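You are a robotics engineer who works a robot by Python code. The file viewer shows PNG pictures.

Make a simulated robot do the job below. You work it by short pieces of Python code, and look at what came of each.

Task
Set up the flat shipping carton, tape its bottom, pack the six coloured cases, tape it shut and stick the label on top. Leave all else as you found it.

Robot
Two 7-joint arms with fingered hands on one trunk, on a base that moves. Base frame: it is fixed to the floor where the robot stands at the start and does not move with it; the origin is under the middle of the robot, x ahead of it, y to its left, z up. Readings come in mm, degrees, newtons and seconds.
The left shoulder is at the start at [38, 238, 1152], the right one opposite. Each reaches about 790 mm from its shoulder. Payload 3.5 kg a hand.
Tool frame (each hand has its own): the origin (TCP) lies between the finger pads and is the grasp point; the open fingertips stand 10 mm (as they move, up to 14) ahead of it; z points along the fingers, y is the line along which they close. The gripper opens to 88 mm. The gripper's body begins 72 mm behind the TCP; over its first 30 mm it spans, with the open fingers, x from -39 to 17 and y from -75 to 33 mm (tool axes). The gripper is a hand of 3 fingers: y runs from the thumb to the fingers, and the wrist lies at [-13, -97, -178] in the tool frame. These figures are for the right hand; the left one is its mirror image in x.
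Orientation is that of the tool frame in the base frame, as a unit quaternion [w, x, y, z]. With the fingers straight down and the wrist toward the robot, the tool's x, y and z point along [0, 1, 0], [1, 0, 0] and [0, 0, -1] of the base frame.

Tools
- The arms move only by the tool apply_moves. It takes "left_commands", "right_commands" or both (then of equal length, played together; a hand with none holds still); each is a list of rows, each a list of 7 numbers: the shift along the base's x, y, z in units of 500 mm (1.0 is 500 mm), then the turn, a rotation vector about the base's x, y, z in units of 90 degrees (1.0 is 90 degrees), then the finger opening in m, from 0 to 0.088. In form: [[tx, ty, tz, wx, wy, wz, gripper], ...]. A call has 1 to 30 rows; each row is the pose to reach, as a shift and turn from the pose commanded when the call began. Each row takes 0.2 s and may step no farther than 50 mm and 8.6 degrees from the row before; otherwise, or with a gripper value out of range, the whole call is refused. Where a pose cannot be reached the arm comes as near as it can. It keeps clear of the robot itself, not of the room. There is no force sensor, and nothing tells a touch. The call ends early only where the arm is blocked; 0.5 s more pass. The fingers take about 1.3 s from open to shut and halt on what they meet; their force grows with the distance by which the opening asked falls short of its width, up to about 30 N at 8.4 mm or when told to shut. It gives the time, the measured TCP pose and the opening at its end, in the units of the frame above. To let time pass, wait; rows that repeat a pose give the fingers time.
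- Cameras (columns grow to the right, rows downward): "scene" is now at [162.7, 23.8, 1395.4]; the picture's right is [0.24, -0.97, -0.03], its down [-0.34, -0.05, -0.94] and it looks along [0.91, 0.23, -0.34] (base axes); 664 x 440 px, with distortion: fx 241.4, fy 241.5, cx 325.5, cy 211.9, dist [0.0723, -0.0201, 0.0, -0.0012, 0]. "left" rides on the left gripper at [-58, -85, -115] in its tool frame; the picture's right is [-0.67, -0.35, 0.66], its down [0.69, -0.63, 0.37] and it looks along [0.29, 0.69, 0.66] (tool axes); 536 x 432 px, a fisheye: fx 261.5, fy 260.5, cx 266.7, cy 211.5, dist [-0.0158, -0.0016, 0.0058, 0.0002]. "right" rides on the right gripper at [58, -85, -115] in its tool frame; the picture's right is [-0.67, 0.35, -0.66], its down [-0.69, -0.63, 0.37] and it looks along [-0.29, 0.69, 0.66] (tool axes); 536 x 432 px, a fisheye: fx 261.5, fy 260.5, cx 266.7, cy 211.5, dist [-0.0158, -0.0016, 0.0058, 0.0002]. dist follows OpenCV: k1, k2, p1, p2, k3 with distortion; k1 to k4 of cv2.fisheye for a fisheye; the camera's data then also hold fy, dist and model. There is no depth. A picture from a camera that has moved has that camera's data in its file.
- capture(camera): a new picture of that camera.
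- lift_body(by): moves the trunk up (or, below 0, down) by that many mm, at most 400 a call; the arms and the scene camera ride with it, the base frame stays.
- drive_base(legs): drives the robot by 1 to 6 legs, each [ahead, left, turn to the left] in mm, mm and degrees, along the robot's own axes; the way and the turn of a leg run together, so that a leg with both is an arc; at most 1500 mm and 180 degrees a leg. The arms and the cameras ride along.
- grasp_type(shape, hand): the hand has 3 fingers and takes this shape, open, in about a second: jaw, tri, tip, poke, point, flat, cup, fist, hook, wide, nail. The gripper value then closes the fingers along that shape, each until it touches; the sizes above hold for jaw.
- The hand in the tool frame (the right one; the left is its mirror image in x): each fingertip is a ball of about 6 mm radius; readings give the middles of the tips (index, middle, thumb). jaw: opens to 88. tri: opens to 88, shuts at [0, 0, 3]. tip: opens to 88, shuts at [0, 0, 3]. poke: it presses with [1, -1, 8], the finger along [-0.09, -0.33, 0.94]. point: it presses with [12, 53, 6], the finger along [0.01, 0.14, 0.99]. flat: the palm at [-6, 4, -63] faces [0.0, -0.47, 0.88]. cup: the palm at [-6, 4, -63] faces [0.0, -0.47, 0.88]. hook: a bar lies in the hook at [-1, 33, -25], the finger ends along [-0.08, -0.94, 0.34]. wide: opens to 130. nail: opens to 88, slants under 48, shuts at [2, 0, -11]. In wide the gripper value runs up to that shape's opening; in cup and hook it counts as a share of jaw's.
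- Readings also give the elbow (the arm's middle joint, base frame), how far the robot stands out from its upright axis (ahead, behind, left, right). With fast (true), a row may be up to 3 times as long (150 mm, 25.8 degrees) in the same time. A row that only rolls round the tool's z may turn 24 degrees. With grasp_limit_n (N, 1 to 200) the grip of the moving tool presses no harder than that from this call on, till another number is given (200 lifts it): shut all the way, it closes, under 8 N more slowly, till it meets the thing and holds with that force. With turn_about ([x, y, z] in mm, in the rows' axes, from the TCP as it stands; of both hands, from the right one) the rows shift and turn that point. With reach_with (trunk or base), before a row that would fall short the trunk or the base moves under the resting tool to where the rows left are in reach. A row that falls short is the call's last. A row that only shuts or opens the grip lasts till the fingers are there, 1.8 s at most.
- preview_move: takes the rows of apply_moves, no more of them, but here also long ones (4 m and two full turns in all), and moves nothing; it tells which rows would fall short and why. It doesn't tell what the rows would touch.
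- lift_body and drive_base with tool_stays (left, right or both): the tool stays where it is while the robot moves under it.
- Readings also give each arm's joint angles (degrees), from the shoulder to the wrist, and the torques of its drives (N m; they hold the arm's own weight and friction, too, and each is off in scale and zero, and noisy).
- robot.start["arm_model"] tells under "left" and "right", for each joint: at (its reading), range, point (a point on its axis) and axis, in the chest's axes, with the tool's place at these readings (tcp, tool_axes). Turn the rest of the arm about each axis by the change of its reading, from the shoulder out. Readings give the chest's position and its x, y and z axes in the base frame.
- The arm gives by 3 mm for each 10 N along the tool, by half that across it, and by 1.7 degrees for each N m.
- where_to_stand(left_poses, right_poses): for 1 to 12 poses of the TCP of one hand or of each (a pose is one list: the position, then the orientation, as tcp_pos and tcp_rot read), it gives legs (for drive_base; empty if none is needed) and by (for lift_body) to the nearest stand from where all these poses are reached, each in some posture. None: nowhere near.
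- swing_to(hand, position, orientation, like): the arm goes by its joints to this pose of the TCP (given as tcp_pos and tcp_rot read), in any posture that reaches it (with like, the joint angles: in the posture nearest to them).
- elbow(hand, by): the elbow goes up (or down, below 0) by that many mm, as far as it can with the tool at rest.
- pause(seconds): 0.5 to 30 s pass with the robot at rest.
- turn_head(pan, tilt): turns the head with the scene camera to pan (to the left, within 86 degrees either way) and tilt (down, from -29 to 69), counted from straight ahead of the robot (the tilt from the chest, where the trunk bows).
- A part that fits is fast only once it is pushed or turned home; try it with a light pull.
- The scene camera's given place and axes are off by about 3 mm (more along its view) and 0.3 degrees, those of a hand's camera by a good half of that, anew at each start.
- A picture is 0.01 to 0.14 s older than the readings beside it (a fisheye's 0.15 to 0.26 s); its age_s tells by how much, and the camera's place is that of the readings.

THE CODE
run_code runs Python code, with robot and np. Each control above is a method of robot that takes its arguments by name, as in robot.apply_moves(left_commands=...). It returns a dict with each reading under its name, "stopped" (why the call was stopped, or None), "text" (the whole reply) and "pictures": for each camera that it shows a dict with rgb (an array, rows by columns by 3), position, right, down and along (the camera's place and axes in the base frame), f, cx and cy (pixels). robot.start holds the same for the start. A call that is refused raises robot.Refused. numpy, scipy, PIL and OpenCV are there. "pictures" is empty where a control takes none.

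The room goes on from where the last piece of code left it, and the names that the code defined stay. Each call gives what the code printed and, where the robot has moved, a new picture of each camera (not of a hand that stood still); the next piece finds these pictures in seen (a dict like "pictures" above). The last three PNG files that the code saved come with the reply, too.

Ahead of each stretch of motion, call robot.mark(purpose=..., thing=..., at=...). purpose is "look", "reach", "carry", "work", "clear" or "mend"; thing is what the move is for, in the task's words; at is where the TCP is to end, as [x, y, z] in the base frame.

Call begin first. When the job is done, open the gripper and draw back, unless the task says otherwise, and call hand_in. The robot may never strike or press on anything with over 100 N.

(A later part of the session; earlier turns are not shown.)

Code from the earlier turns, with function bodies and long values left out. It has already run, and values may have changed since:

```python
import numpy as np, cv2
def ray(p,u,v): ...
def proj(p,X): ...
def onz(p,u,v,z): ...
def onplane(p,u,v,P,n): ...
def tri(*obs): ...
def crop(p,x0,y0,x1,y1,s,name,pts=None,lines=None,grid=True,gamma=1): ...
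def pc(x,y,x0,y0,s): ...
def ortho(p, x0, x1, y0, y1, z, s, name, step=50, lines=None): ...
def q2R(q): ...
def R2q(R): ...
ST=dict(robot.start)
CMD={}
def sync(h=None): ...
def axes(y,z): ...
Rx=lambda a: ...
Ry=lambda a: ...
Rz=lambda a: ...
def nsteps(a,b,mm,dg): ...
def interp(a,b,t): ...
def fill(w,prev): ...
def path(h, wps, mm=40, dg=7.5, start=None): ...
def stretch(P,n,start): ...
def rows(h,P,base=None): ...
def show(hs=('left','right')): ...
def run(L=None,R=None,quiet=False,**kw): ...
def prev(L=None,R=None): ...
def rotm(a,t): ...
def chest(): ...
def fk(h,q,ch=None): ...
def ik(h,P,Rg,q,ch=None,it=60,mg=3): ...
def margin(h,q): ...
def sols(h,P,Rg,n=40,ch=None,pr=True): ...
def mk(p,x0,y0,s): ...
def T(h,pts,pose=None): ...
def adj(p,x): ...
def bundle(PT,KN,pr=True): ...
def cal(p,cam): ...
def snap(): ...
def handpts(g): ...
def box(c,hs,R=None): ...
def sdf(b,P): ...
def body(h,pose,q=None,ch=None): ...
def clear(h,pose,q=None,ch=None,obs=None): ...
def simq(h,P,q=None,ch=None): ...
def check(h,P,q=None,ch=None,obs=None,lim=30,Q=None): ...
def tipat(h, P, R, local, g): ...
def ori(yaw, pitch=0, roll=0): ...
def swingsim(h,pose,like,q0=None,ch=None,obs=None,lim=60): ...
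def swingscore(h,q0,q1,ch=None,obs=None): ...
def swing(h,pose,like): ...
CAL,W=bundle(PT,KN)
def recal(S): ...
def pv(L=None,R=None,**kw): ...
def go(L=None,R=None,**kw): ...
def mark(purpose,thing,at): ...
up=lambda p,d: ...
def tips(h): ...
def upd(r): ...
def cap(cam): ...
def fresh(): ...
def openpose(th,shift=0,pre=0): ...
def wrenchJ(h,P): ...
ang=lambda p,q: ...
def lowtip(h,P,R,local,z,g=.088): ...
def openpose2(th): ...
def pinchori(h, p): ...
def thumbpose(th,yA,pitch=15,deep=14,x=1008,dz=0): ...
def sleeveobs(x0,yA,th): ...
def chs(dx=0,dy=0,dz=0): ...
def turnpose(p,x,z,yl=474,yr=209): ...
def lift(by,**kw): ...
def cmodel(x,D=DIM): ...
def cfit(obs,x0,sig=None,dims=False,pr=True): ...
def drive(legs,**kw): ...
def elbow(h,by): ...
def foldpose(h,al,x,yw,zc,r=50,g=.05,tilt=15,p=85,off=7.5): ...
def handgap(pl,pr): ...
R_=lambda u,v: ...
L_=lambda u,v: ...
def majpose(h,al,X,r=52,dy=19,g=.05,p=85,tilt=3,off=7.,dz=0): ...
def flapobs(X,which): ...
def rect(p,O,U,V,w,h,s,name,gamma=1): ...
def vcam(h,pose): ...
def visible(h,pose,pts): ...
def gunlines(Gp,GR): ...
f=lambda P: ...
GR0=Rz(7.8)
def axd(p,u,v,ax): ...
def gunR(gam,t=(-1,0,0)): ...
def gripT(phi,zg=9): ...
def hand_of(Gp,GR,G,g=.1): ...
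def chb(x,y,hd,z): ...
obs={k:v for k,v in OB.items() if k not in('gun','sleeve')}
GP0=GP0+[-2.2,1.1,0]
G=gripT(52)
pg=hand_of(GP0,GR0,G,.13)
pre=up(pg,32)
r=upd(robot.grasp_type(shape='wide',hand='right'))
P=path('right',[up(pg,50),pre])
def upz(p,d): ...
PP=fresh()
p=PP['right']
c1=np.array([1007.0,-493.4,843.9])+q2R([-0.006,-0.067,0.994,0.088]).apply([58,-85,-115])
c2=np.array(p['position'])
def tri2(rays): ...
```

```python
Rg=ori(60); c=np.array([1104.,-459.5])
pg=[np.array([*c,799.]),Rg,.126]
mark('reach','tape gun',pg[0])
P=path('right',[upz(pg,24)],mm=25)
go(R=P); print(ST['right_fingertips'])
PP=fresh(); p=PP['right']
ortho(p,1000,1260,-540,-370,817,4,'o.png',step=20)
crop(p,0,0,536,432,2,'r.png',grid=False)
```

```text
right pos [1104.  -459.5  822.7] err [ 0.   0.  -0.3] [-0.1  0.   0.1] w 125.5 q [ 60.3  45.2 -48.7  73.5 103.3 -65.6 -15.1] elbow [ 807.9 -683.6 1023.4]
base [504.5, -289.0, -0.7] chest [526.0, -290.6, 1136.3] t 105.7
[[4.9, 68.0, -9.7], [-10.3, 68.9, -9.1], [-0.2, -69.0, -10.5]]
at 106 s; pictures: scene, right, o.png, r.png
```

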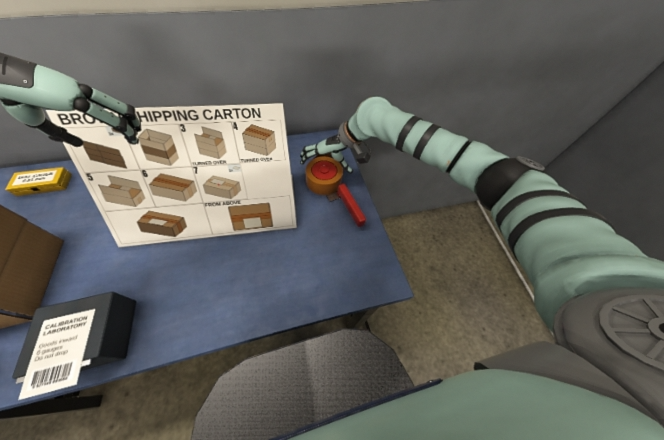

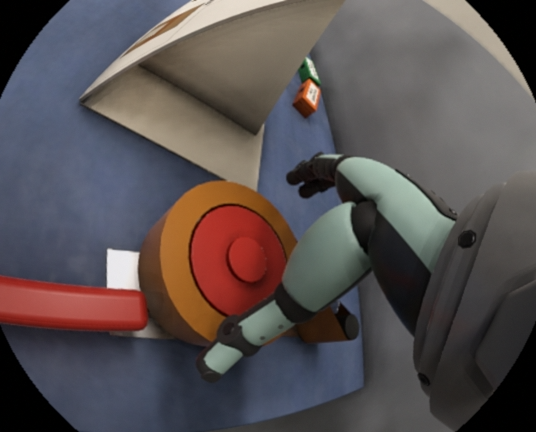

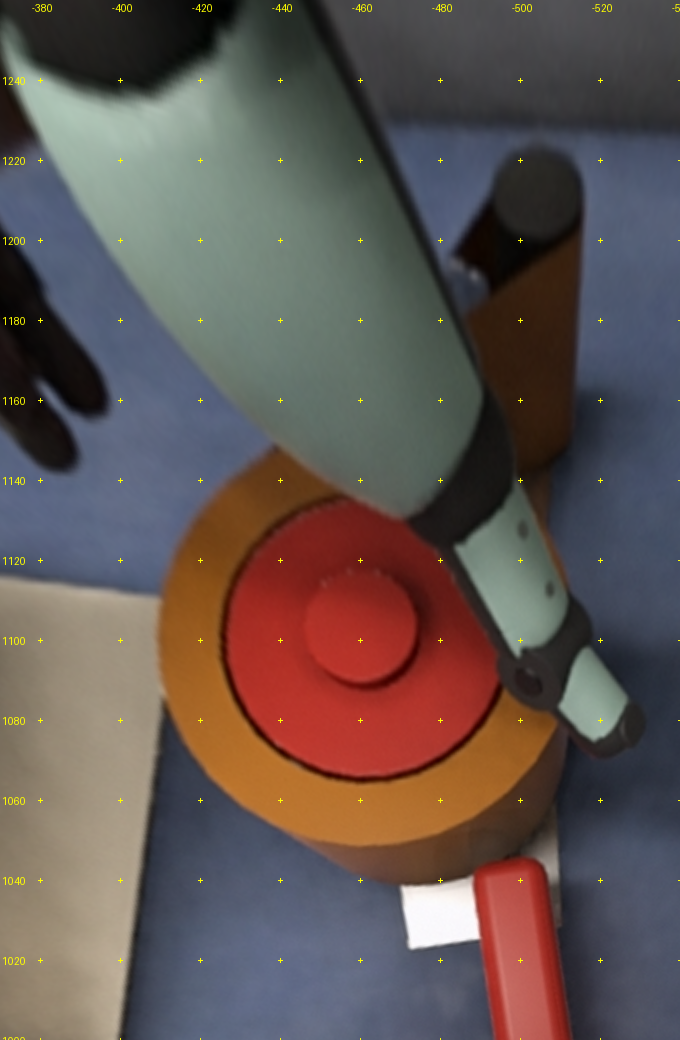

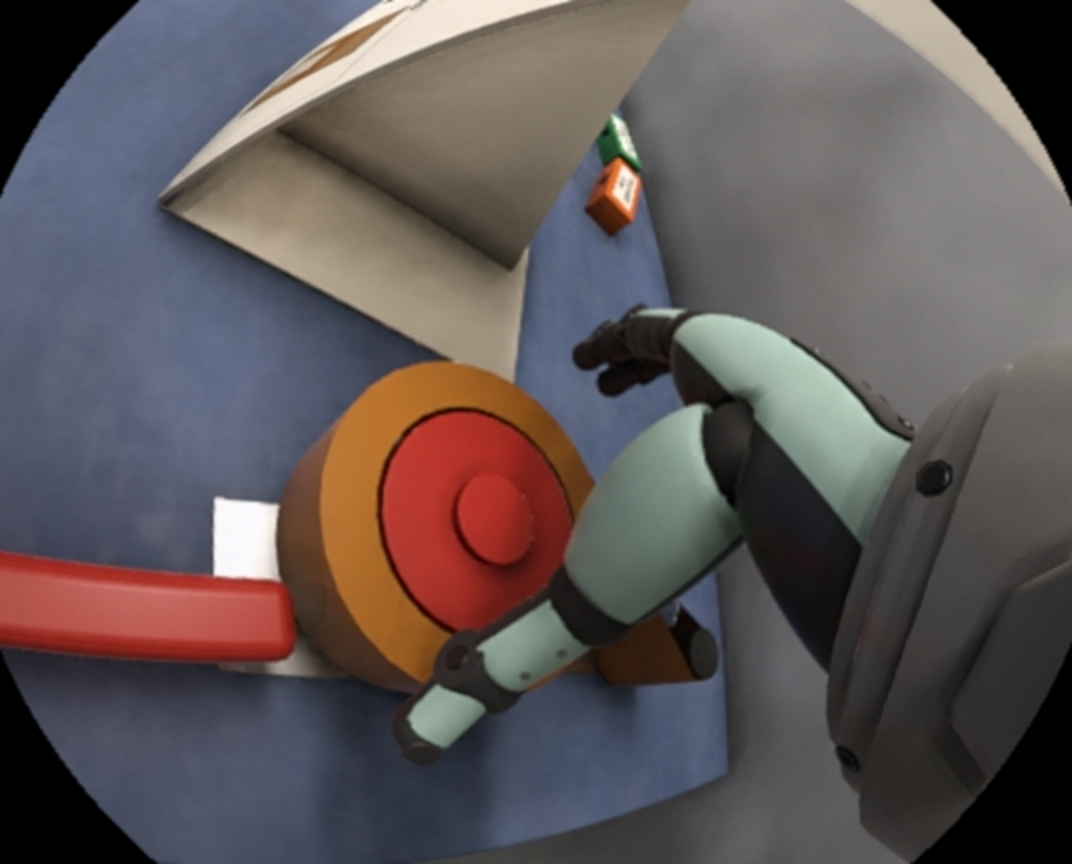

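```python
c=np.array([1103.,-460.])
pg=[np.array([*c,798.]),Rg,.126]
P=path('right',[pg],mm=13)+[[pg[0],Rg,.085]]
go(R=P); print(ST['right_fingertips'],ST['right_joint torques'])
PP=fresh(); p=PP['right']
crop(p,0,0,536,432,2,'r.png',grid=False)
crop(PP['scene'],280,100,390,235,8,'s.png')
```

```text
right pos [1103.5 -459.8  799.6] err [0.5 0.2 1.6] [0.  0.1 0.1] w 112.1 q [ 58.6  43.2 -48.6  70.7 102.2 -63.7 -18.5] elbow [ 807.1 -675.4 1009.7]
base [504.5, -289.0, -0.7] chest [526.0, -290.1, 1136.3] t 107.4
[[4.1, 60.3, -4.3], [-9.5, 59.3, -3.3], [0.6, -61.3, -6.4]] [13.3, 6.02, 3.77, 1.34, -0.14, -0.63, -0.1]
at 107 s; pictures: scene, right, r.png, s.png
```

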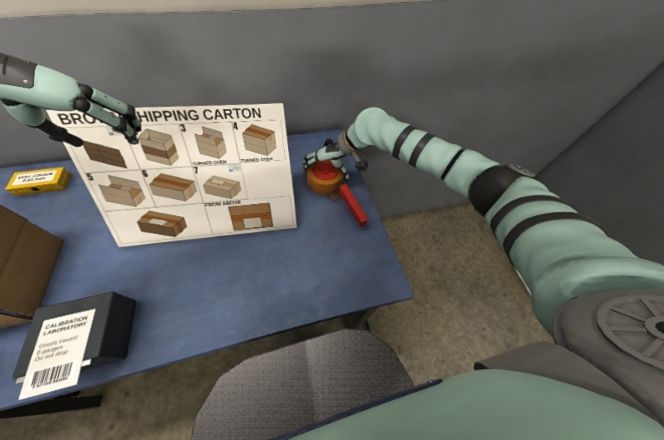

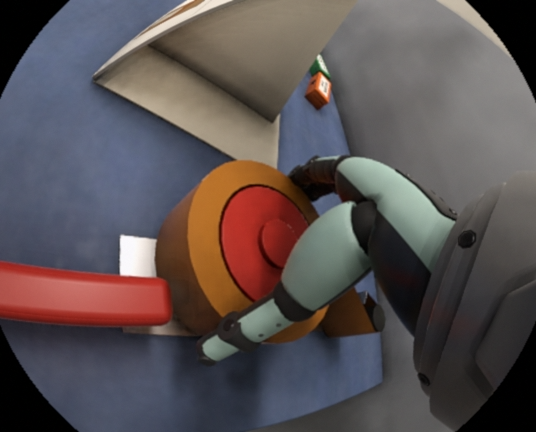

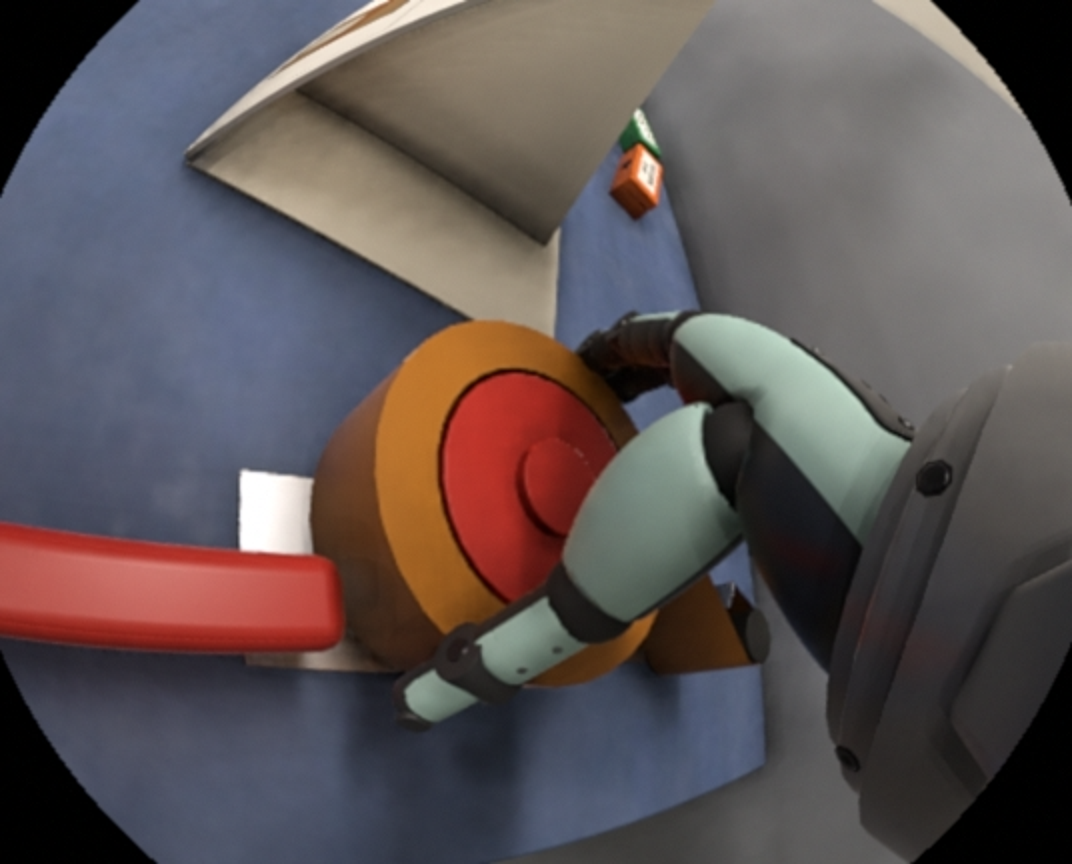

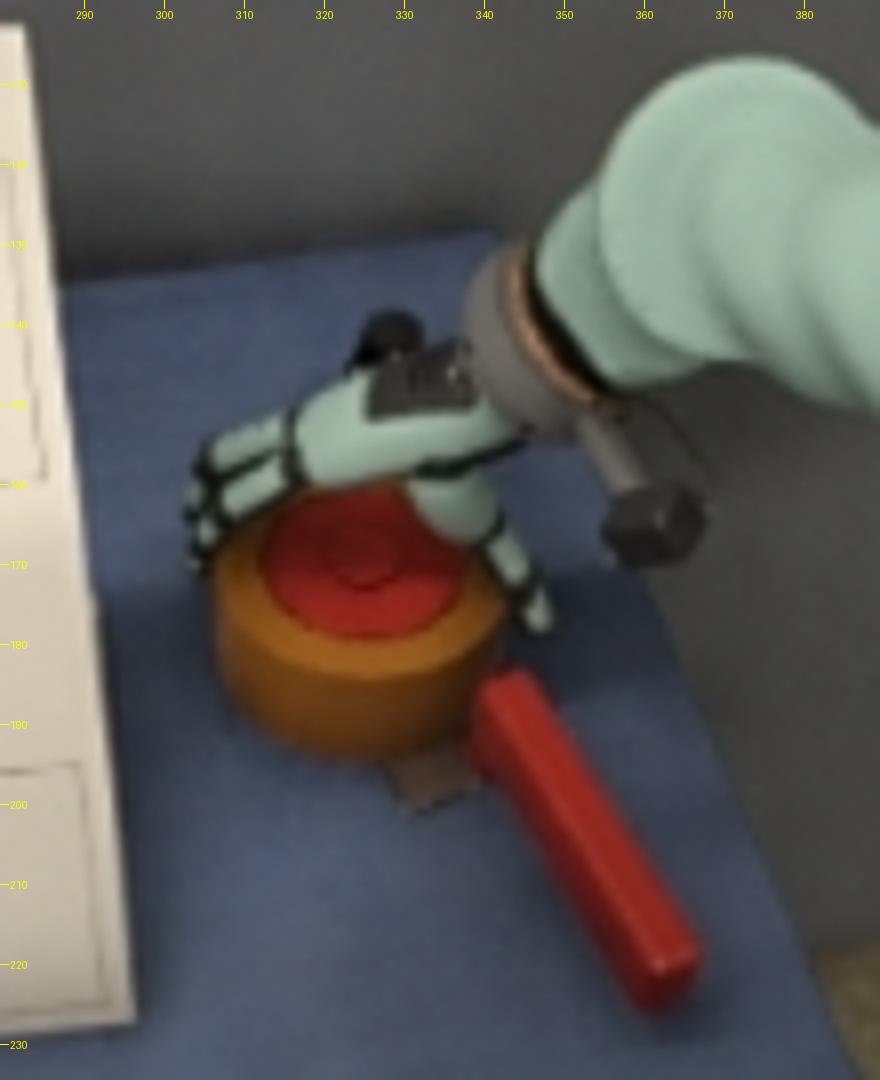

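```python
P0=PP
mark('carry','tape gun',[845,-135,800])
P=path('right',[[pg[0]+[0,0,18],Rg,.085,9],[pg[0]+[-12,-8,36],ori(68),.085,12]])
run(R=P); print(ST['right_fingertips'],ST['right_joint torques'])
PP=fresh(); p=PP['right']
crop(p,0,0,536,432,2,'r.png',grid=False)
crop(PP['scene'],280,100,390,235,8,'s.png')
```

```text
right pos [1091.3 -467.9  833.7] err [ 0.3  0.1 -0.3] [0.  0.1 0.1] w 95.9 q [ 60.8  47.7 -48.3  74.7 111.3 -70.2 -23.1] elbow [ 810.3 -692.4 1028. ]
base [504.5, -289.1, -0.8] chest [527.1, -290.4, 1134.7] t 108.7
[[5.2, 49.5, 0.9], [-10.0, 51.5, 2.1], [0.6, -54.0, -0.7]] [17.33, 4.43, 5.34, 1.89, 0.24, 0.28, 0.16]
at 109 s; pictures: scene, right, r.png, s.png
```

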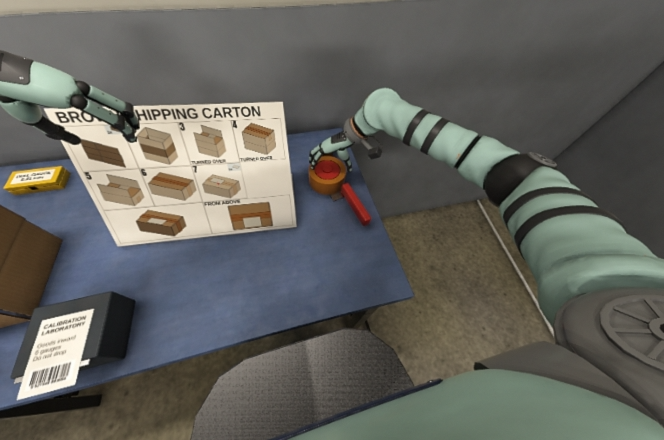

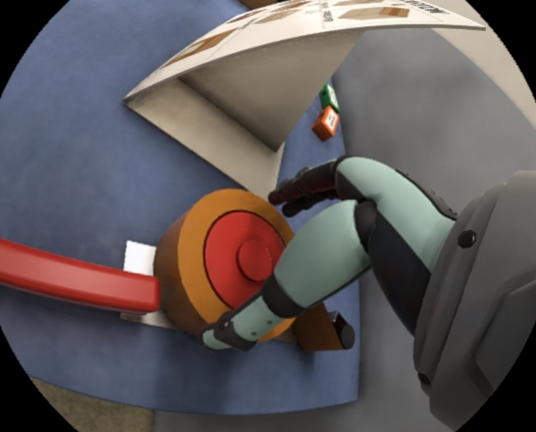

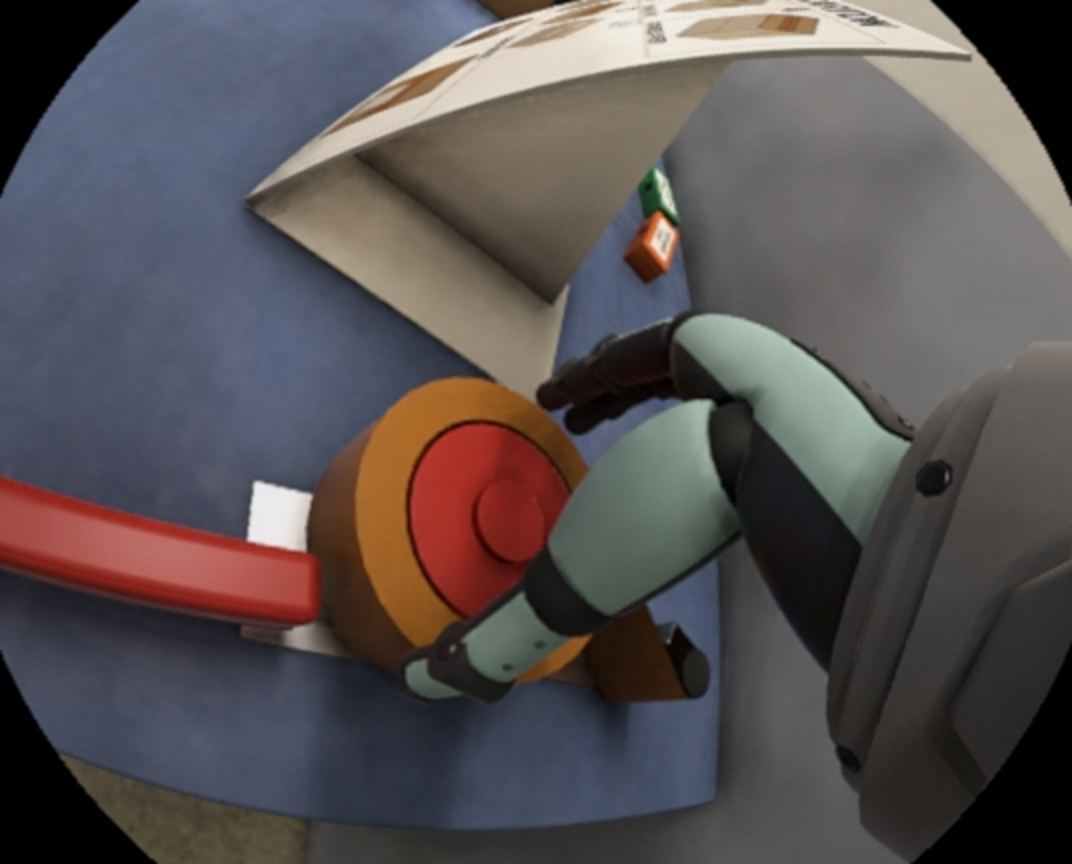

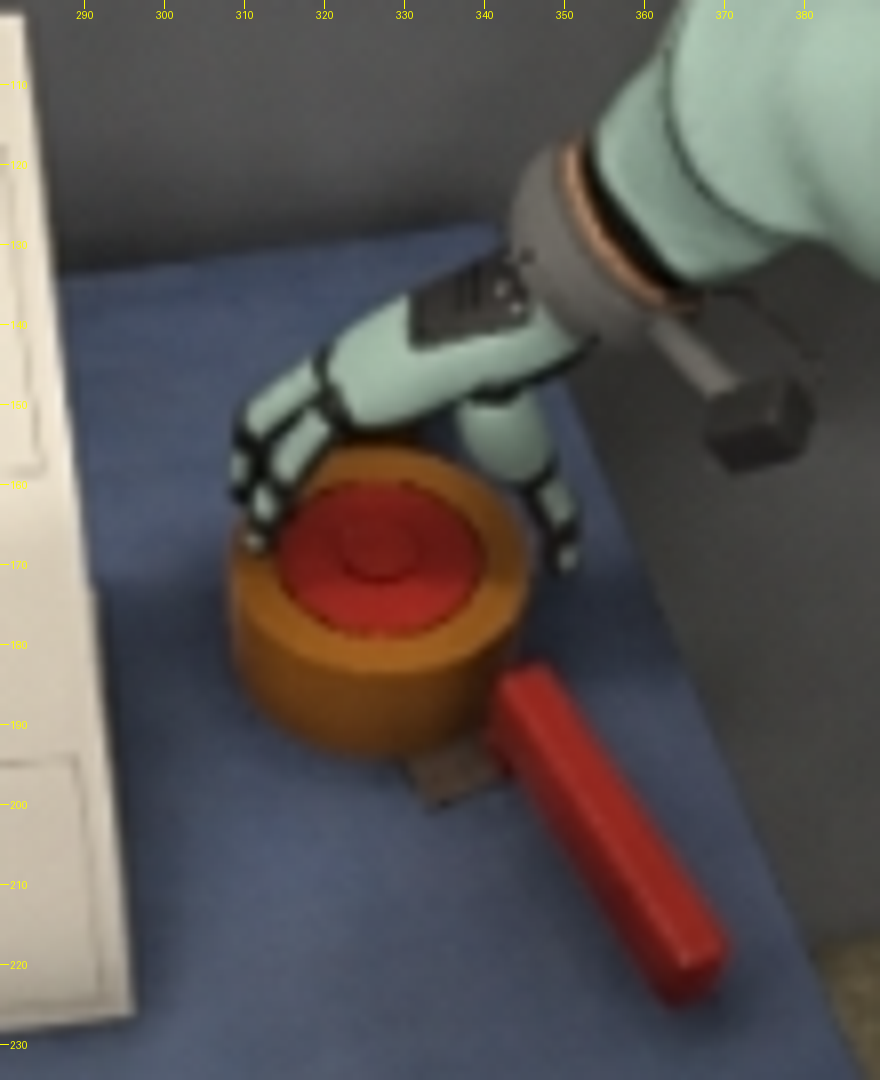

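```python
p=PP['right']
ortho(p,900,1260,-560,-400,803,3,'o.png',step=20)
ortho(p,1000,1260,-540,-370,816,4,'o2.png',step=20)
print(p['position'])
```

```text
[1008.5 -526.6  947.4]
at 109 s; pictures: o.png, o2.png
```

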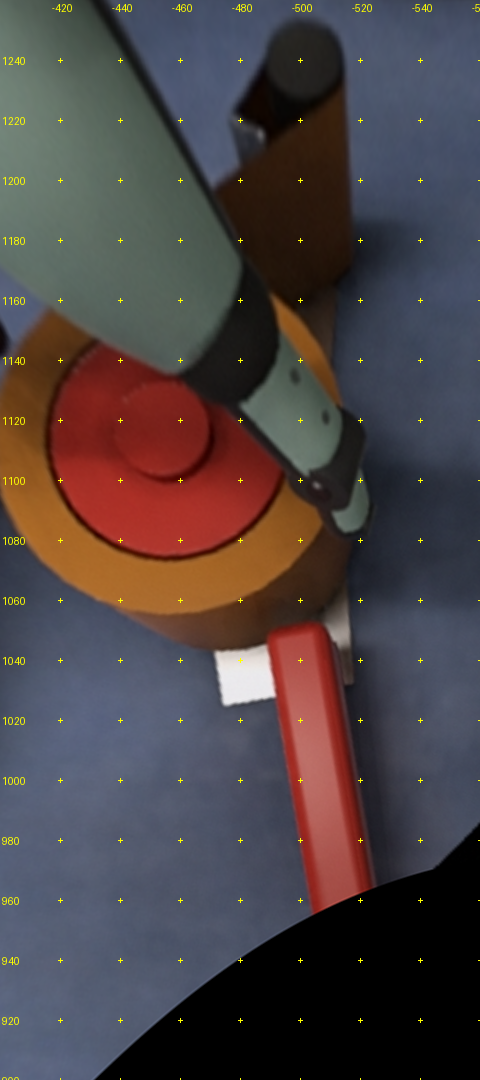

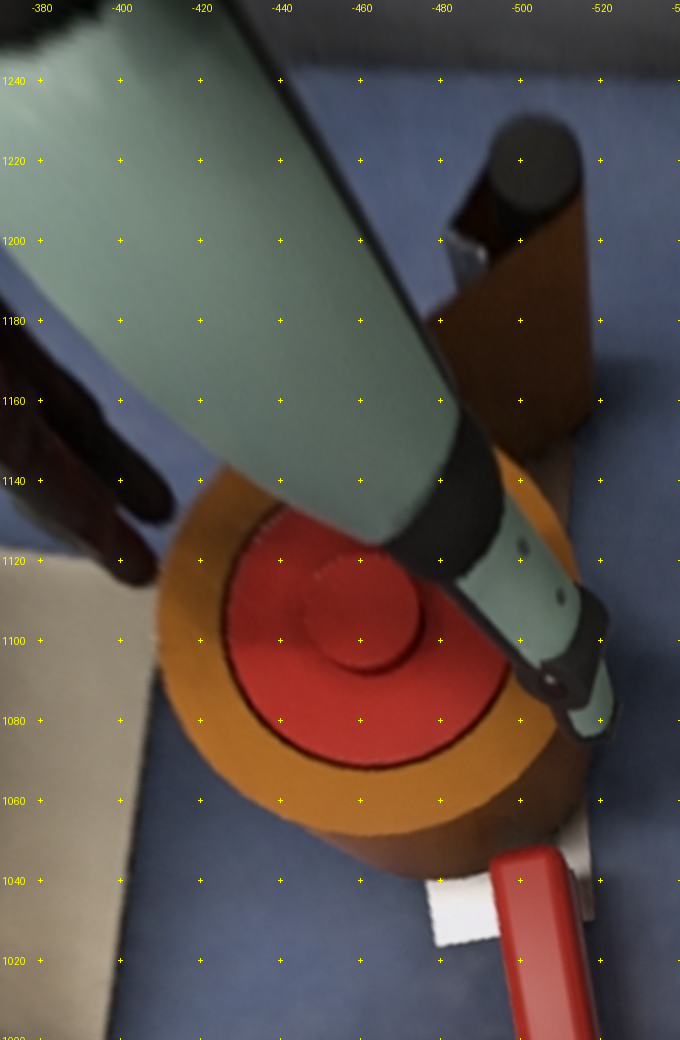

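```python
mark('mend','tape gun',[1035,-502.3,789])
r=upd(robot.grasp_type(shape='jaw',hand='right')); CMD['right'][2]=.088
Rg=ori(99); hp=np.array([1035,-502.3,789.])
P=path('right',[[np.array([1060,-488,840.]),ori(86),.06],[hp+[0,0,30],Rg,.044]],mm=30)
go(R=P); print(ST['right_fingertips'])
PP=fresh(); p=PP['right']
ortho(p,900,1260,-560,-400,803,3,'o.png',step=20)
crop(p,0,0,536,432,2,'r.png',grid=False); print(p['position'])
```

```text
right pos [1034.2 -503.4  818.7] err [-0.8 -1.1 -0.3] [ 0.  -0.1  0.4] w 53.8 q [ 57.2  49.5 -45.6  73.3 130.1 -92.  -49.3] elbow [ 793.3 -707.  1023.3]
base [504.5, -289.1, -0.8] chest [526.9, -290.5, 1134.7] t 111.3
[[5.4, 28.9, 3.6], [-9.4, 29.4, 4.3], [0.3, -32.7, 3.1]]
[ 994.4 -597.8  932.8]
at 112 s; pictures: scene, right, o.png, r.png
```

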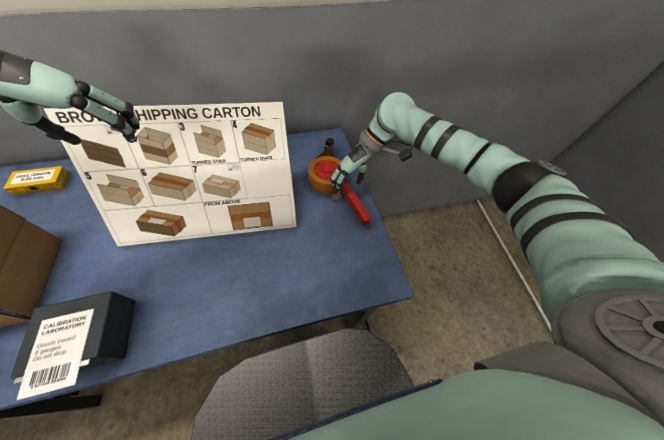

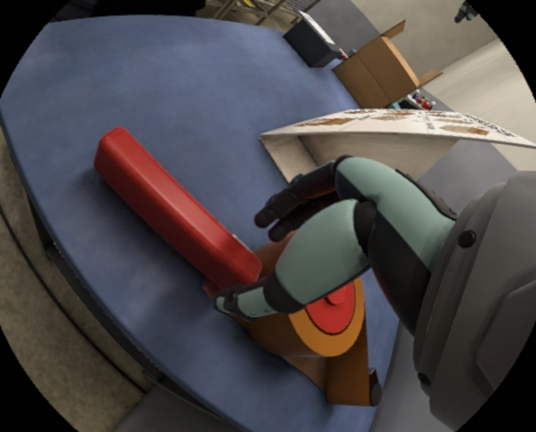

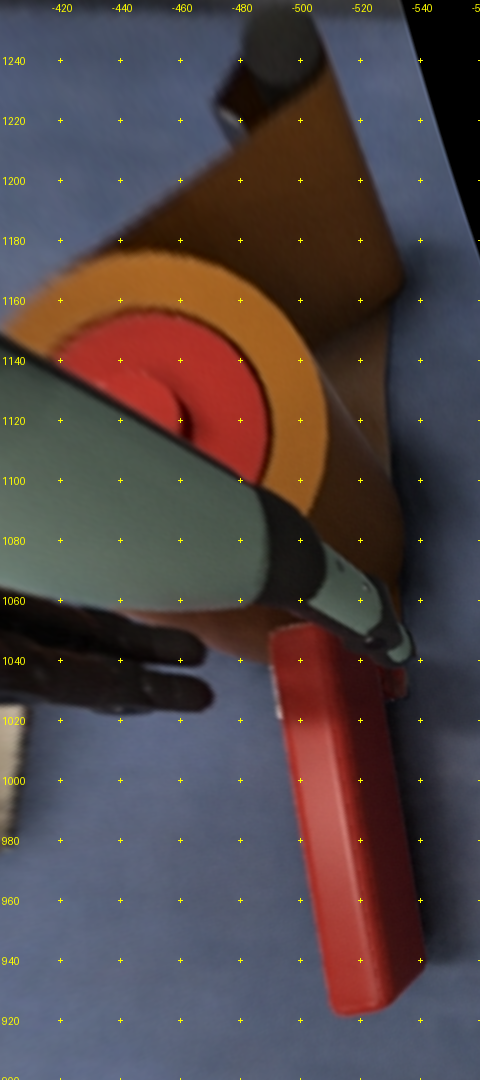

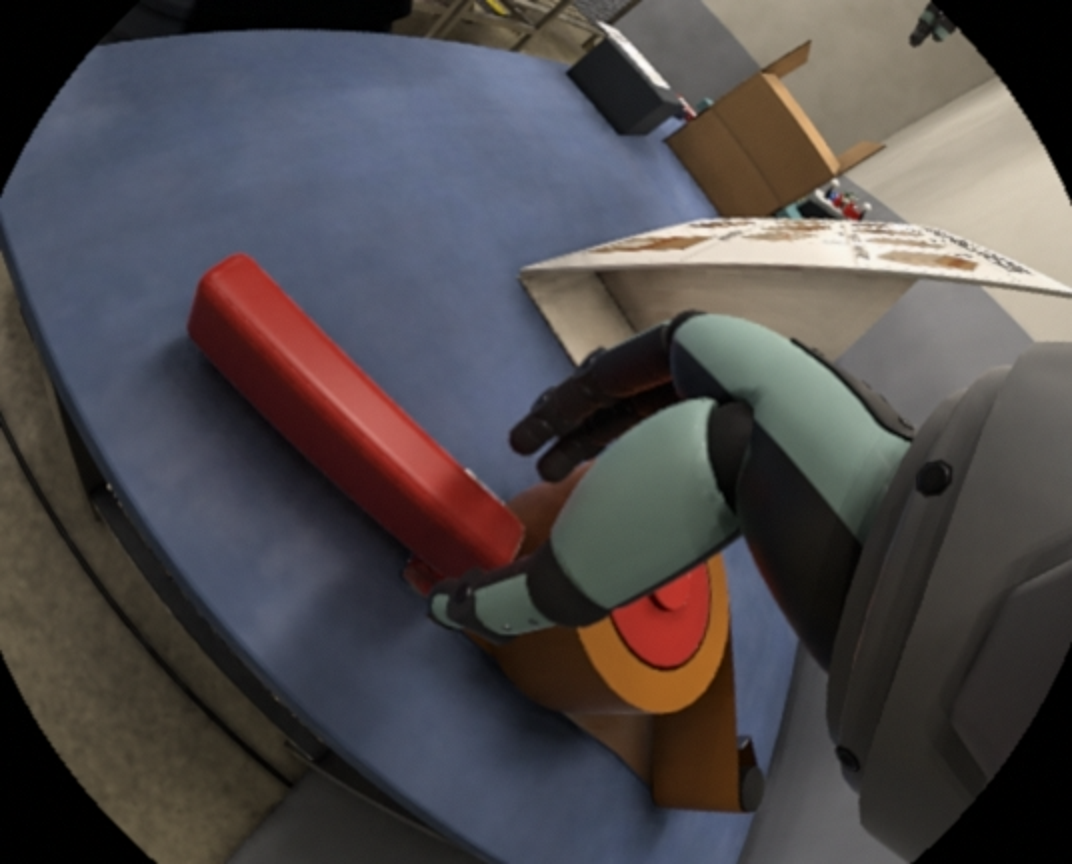

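```python
hp=np.array([1031,-502.8,789.])
mark('reach','tape gun',hp)
P=path('right',[[hp,Rg,.044]],mm=15)+[[hp,Rg,0.]]
run(R=P); print(ST['right_fingertips'],ST['right_joint torques'])
Pa=fresh(); tq0=np.array(ST['right_joint torques'])
mark('carry','tape gun',[880,-250,790])
run(R=path('right',[[hp+[0,0,16],Rg,0.]],mm=5.5)); print(ST['right_fingertips'],ST['right_joint torques'])
PP=fresh(); p=PP['right']
crop(Pa['right'],0,0,536,432,2,'r0.png',grid=False)
crop(p,0,0,536,432,2,'r.png',grid=False)
crop(PP['scene'],280,100,390,235,8,'s.png')
```

```text
right pos [1031.  -505.5  788.3] err [ 0.  -2.7 -0.7] [-0.1 -0.   0.1] w 12.5 q [ 54.8  47.3 -45.6  70.8 127.4 -90.  -52.7] elbow [ 789.5 -699.2 1009.4]
base [504.5, -289.1, -0.8] chest [526.8, -290.5, 1134.7] t 114.7
[[6.1, 11.9, 2.7], [-9.0, 12.7, 2.7], [-0.2, -15.6, 1.4]] [16.36, 5.33, 4.97, 1.81, 0.27, 0.46, 0.01]
right pos [1030.6 -503.3  803.6] err [-0.4 -0.5 -1.4] [-0.2  0.1  0.2] w 12.1 q [ 55.8  48.9 -45.5  73.2 128.5 -90.9 -50.2] elbow [ 791.1 -707.1 1014.5]
base [504.5, -289.0, -0.8] chest [527.2, -290.5, 1134.7] t 115.6
[[5.4, 12.0, 2.7], [-9.8, 13.5, 3.7], [-1.4, -15.0, 2.0]] [17.4, 5.22, 5.71, 2.56, 0.58, 0.51, -0.04]
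at 116 s; pictures: scene, right, r0.png, r.png, s.png
```

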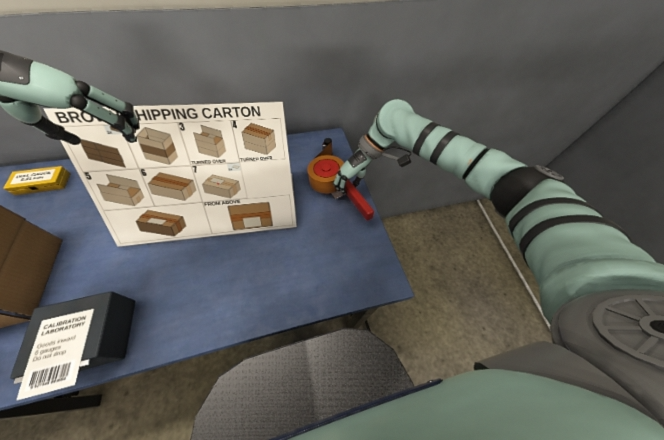

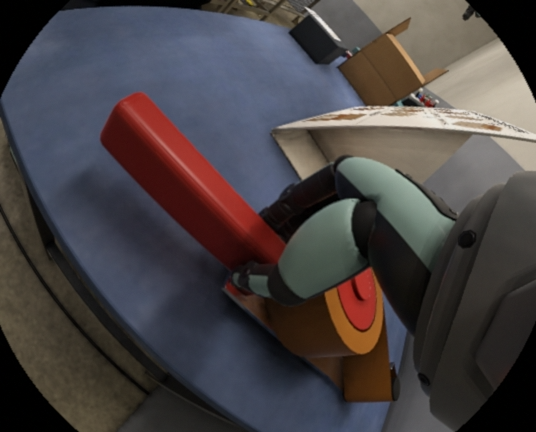

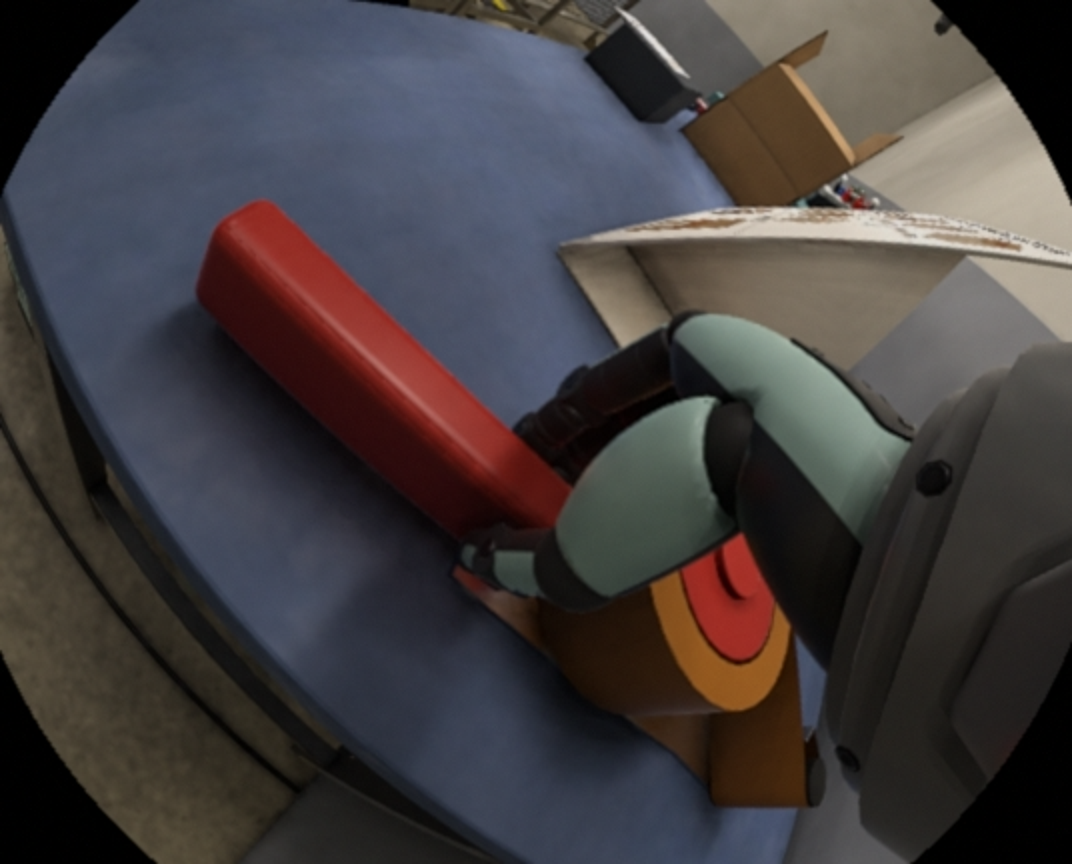

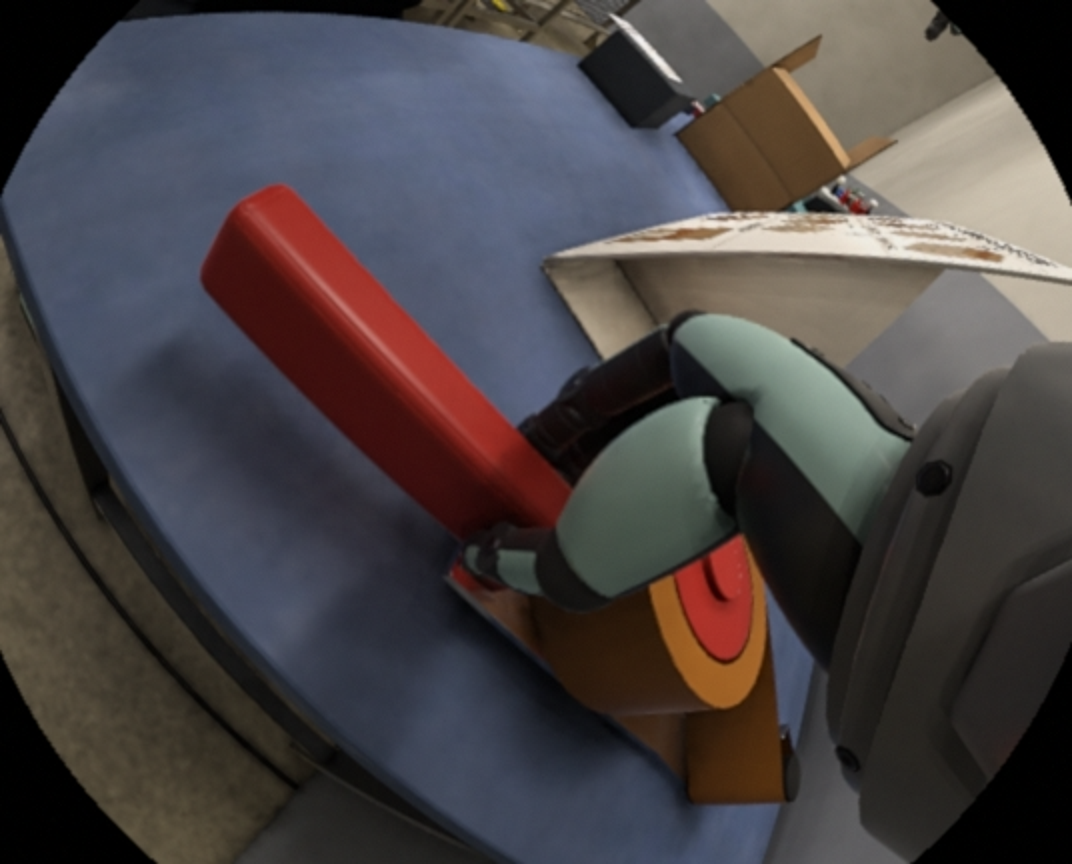

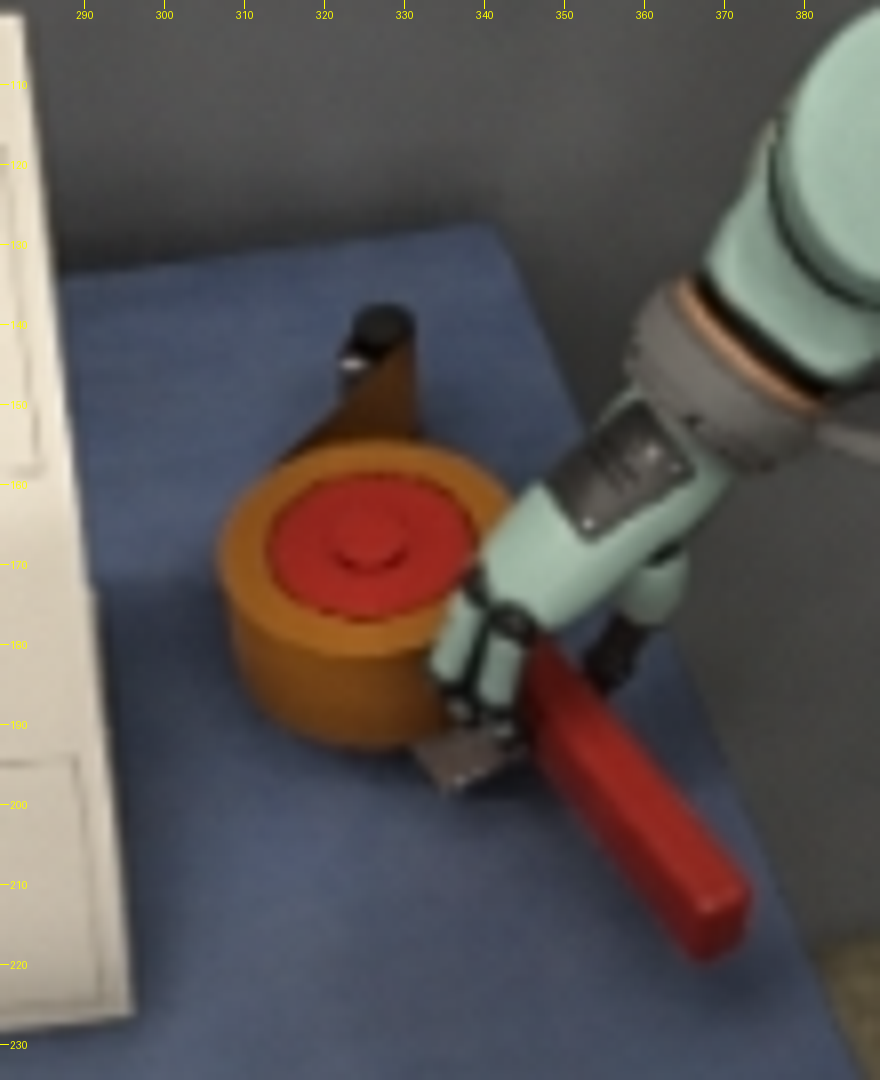

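```python
Pb=PP
run(R=path('right',[[hp+[0,0,34],Rg,0.]],mm=6)); print(ST['right_fingertips'],ST['right_joint torques'])
PP=fresh(); p=PP['right']
crop(p,0,0,536,432,2,'r.png',grid=False)
crop(PP['scene'],280,100,390,235,8,'s.png')
```

```text
right pos [1031.4 -504.1  823.6] err [ 0.4 -1.3  0.6] [-0.   0.2  0.3] w 12.1 q [ 57.   50.2 -45.3  74.8 130.4 -92.3 -48. ] elbow [ 793.  -709.2 1023.2]
base [504.5, -289.0, -0.8] chest [527.3, -290.5, 1134.7] t 116.6
[[5.4, 12.0, 2.7], [-11.5, 13.1, 4.4], [-0.3, -15.2, 1.7]] [18.27, 5.49, 6.31, 1.99, 0.59, 0.58, -0.05]
at 117 s; pictures: scene, right, r.png, s.png
```

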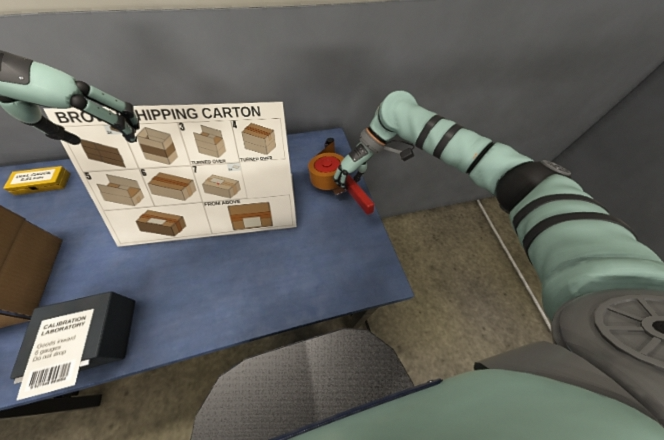

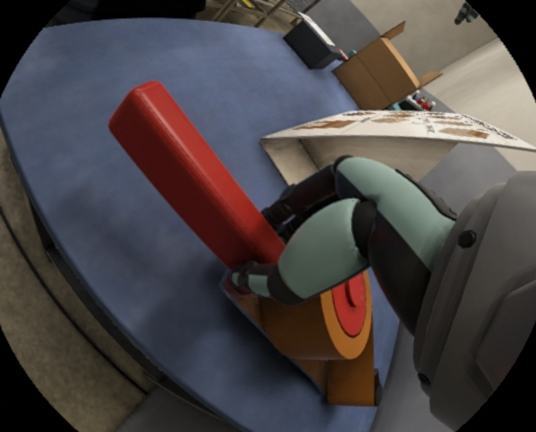

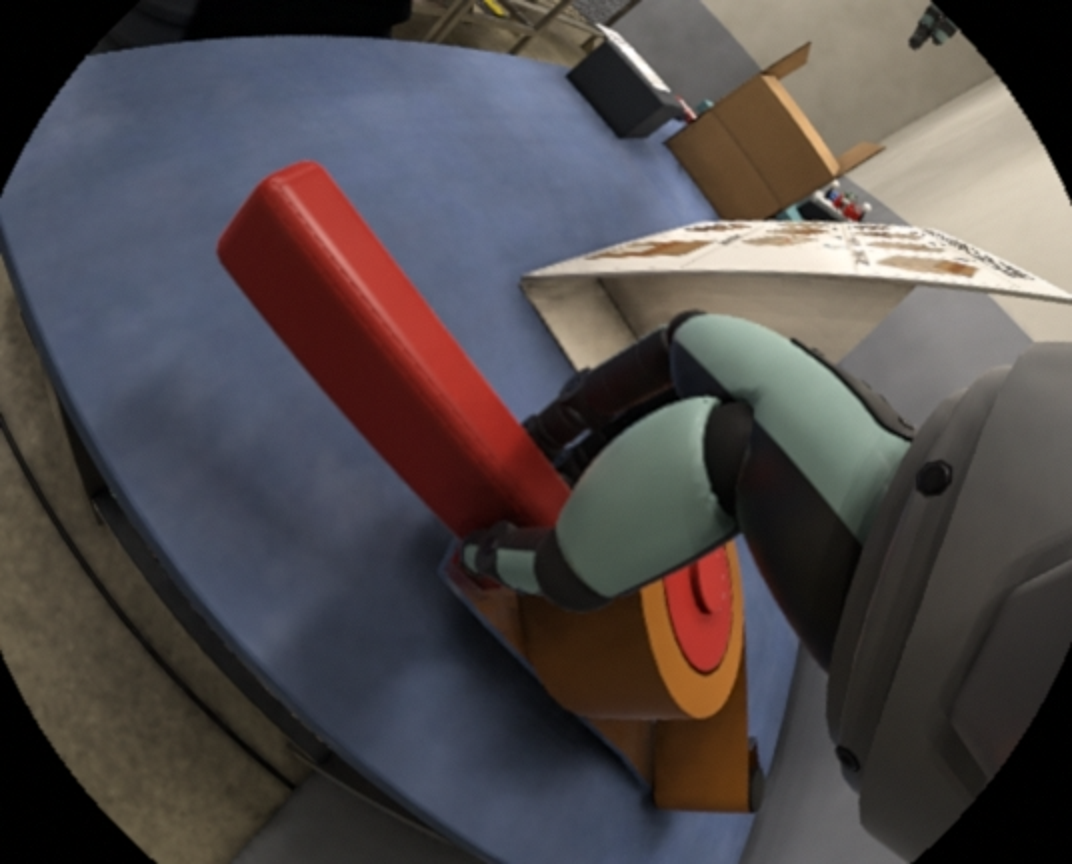

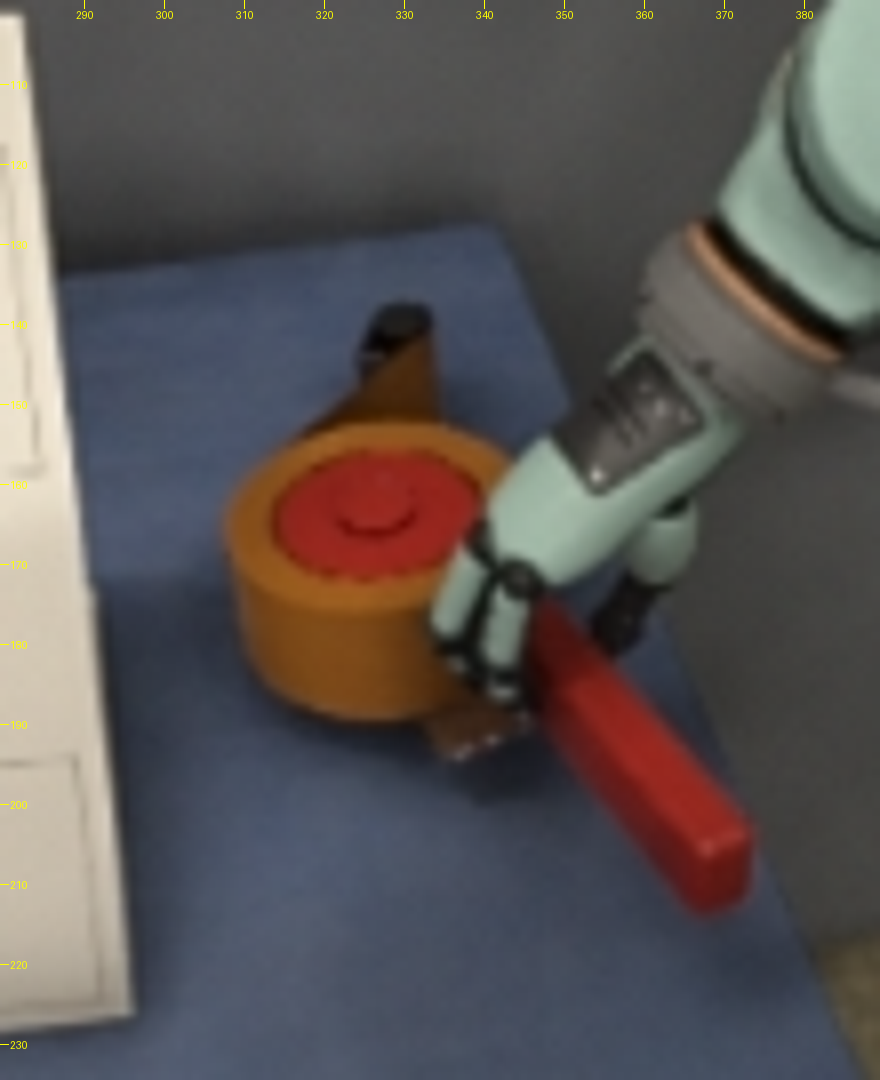

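```python
mark('carry','tape gun',[740,-95,790])
P=path('right',[[np.array([990,-503,800.]),ori(97),0.,22],[np.array([920,-487,796.]),ori(88),0.,28],[np.array([850,-440,796.]),ori(78),0.,28]])
check('right',P,obs=obs,lim=60)
go(R=P); print(ST['right_fingertips'],ST['right_joint torques'])
PP=fresh(); p=PP['right']
ortho(p,700,1100,-600,-280,816,2,'o.png',step=20)
```

```text
right n 10 ik err 0.002 @ 2 margin 17 qend [ 32.  63. -46. 127.  86. -62.  -3.]
  clear: {'table': (26, 'mid', 5)}
right pos [ 849.8 -439.8  795.4] err [-0.2  0.2 -0.6] [ 0.2  0.1 -0. ] w 12.3 q [ 32.2  63.4 -46.6 127.6  86.4 -61.2  -3.9] elbow [ 684.2 -780.7 1000. ]
base [504.5, -289.1, -0.8] chest [526.5, -291.0, 1135.3] t 119.1
[[4.8, 13.0, 3.9], [-8.3, 12.9, 3.3], [0.8, -15.5, 2.1]] [8.77, 5.27, 4.94, 2.25, 0.28, 0.87, 0.07]
at 119 s; pictures: scene, right, o.png
```

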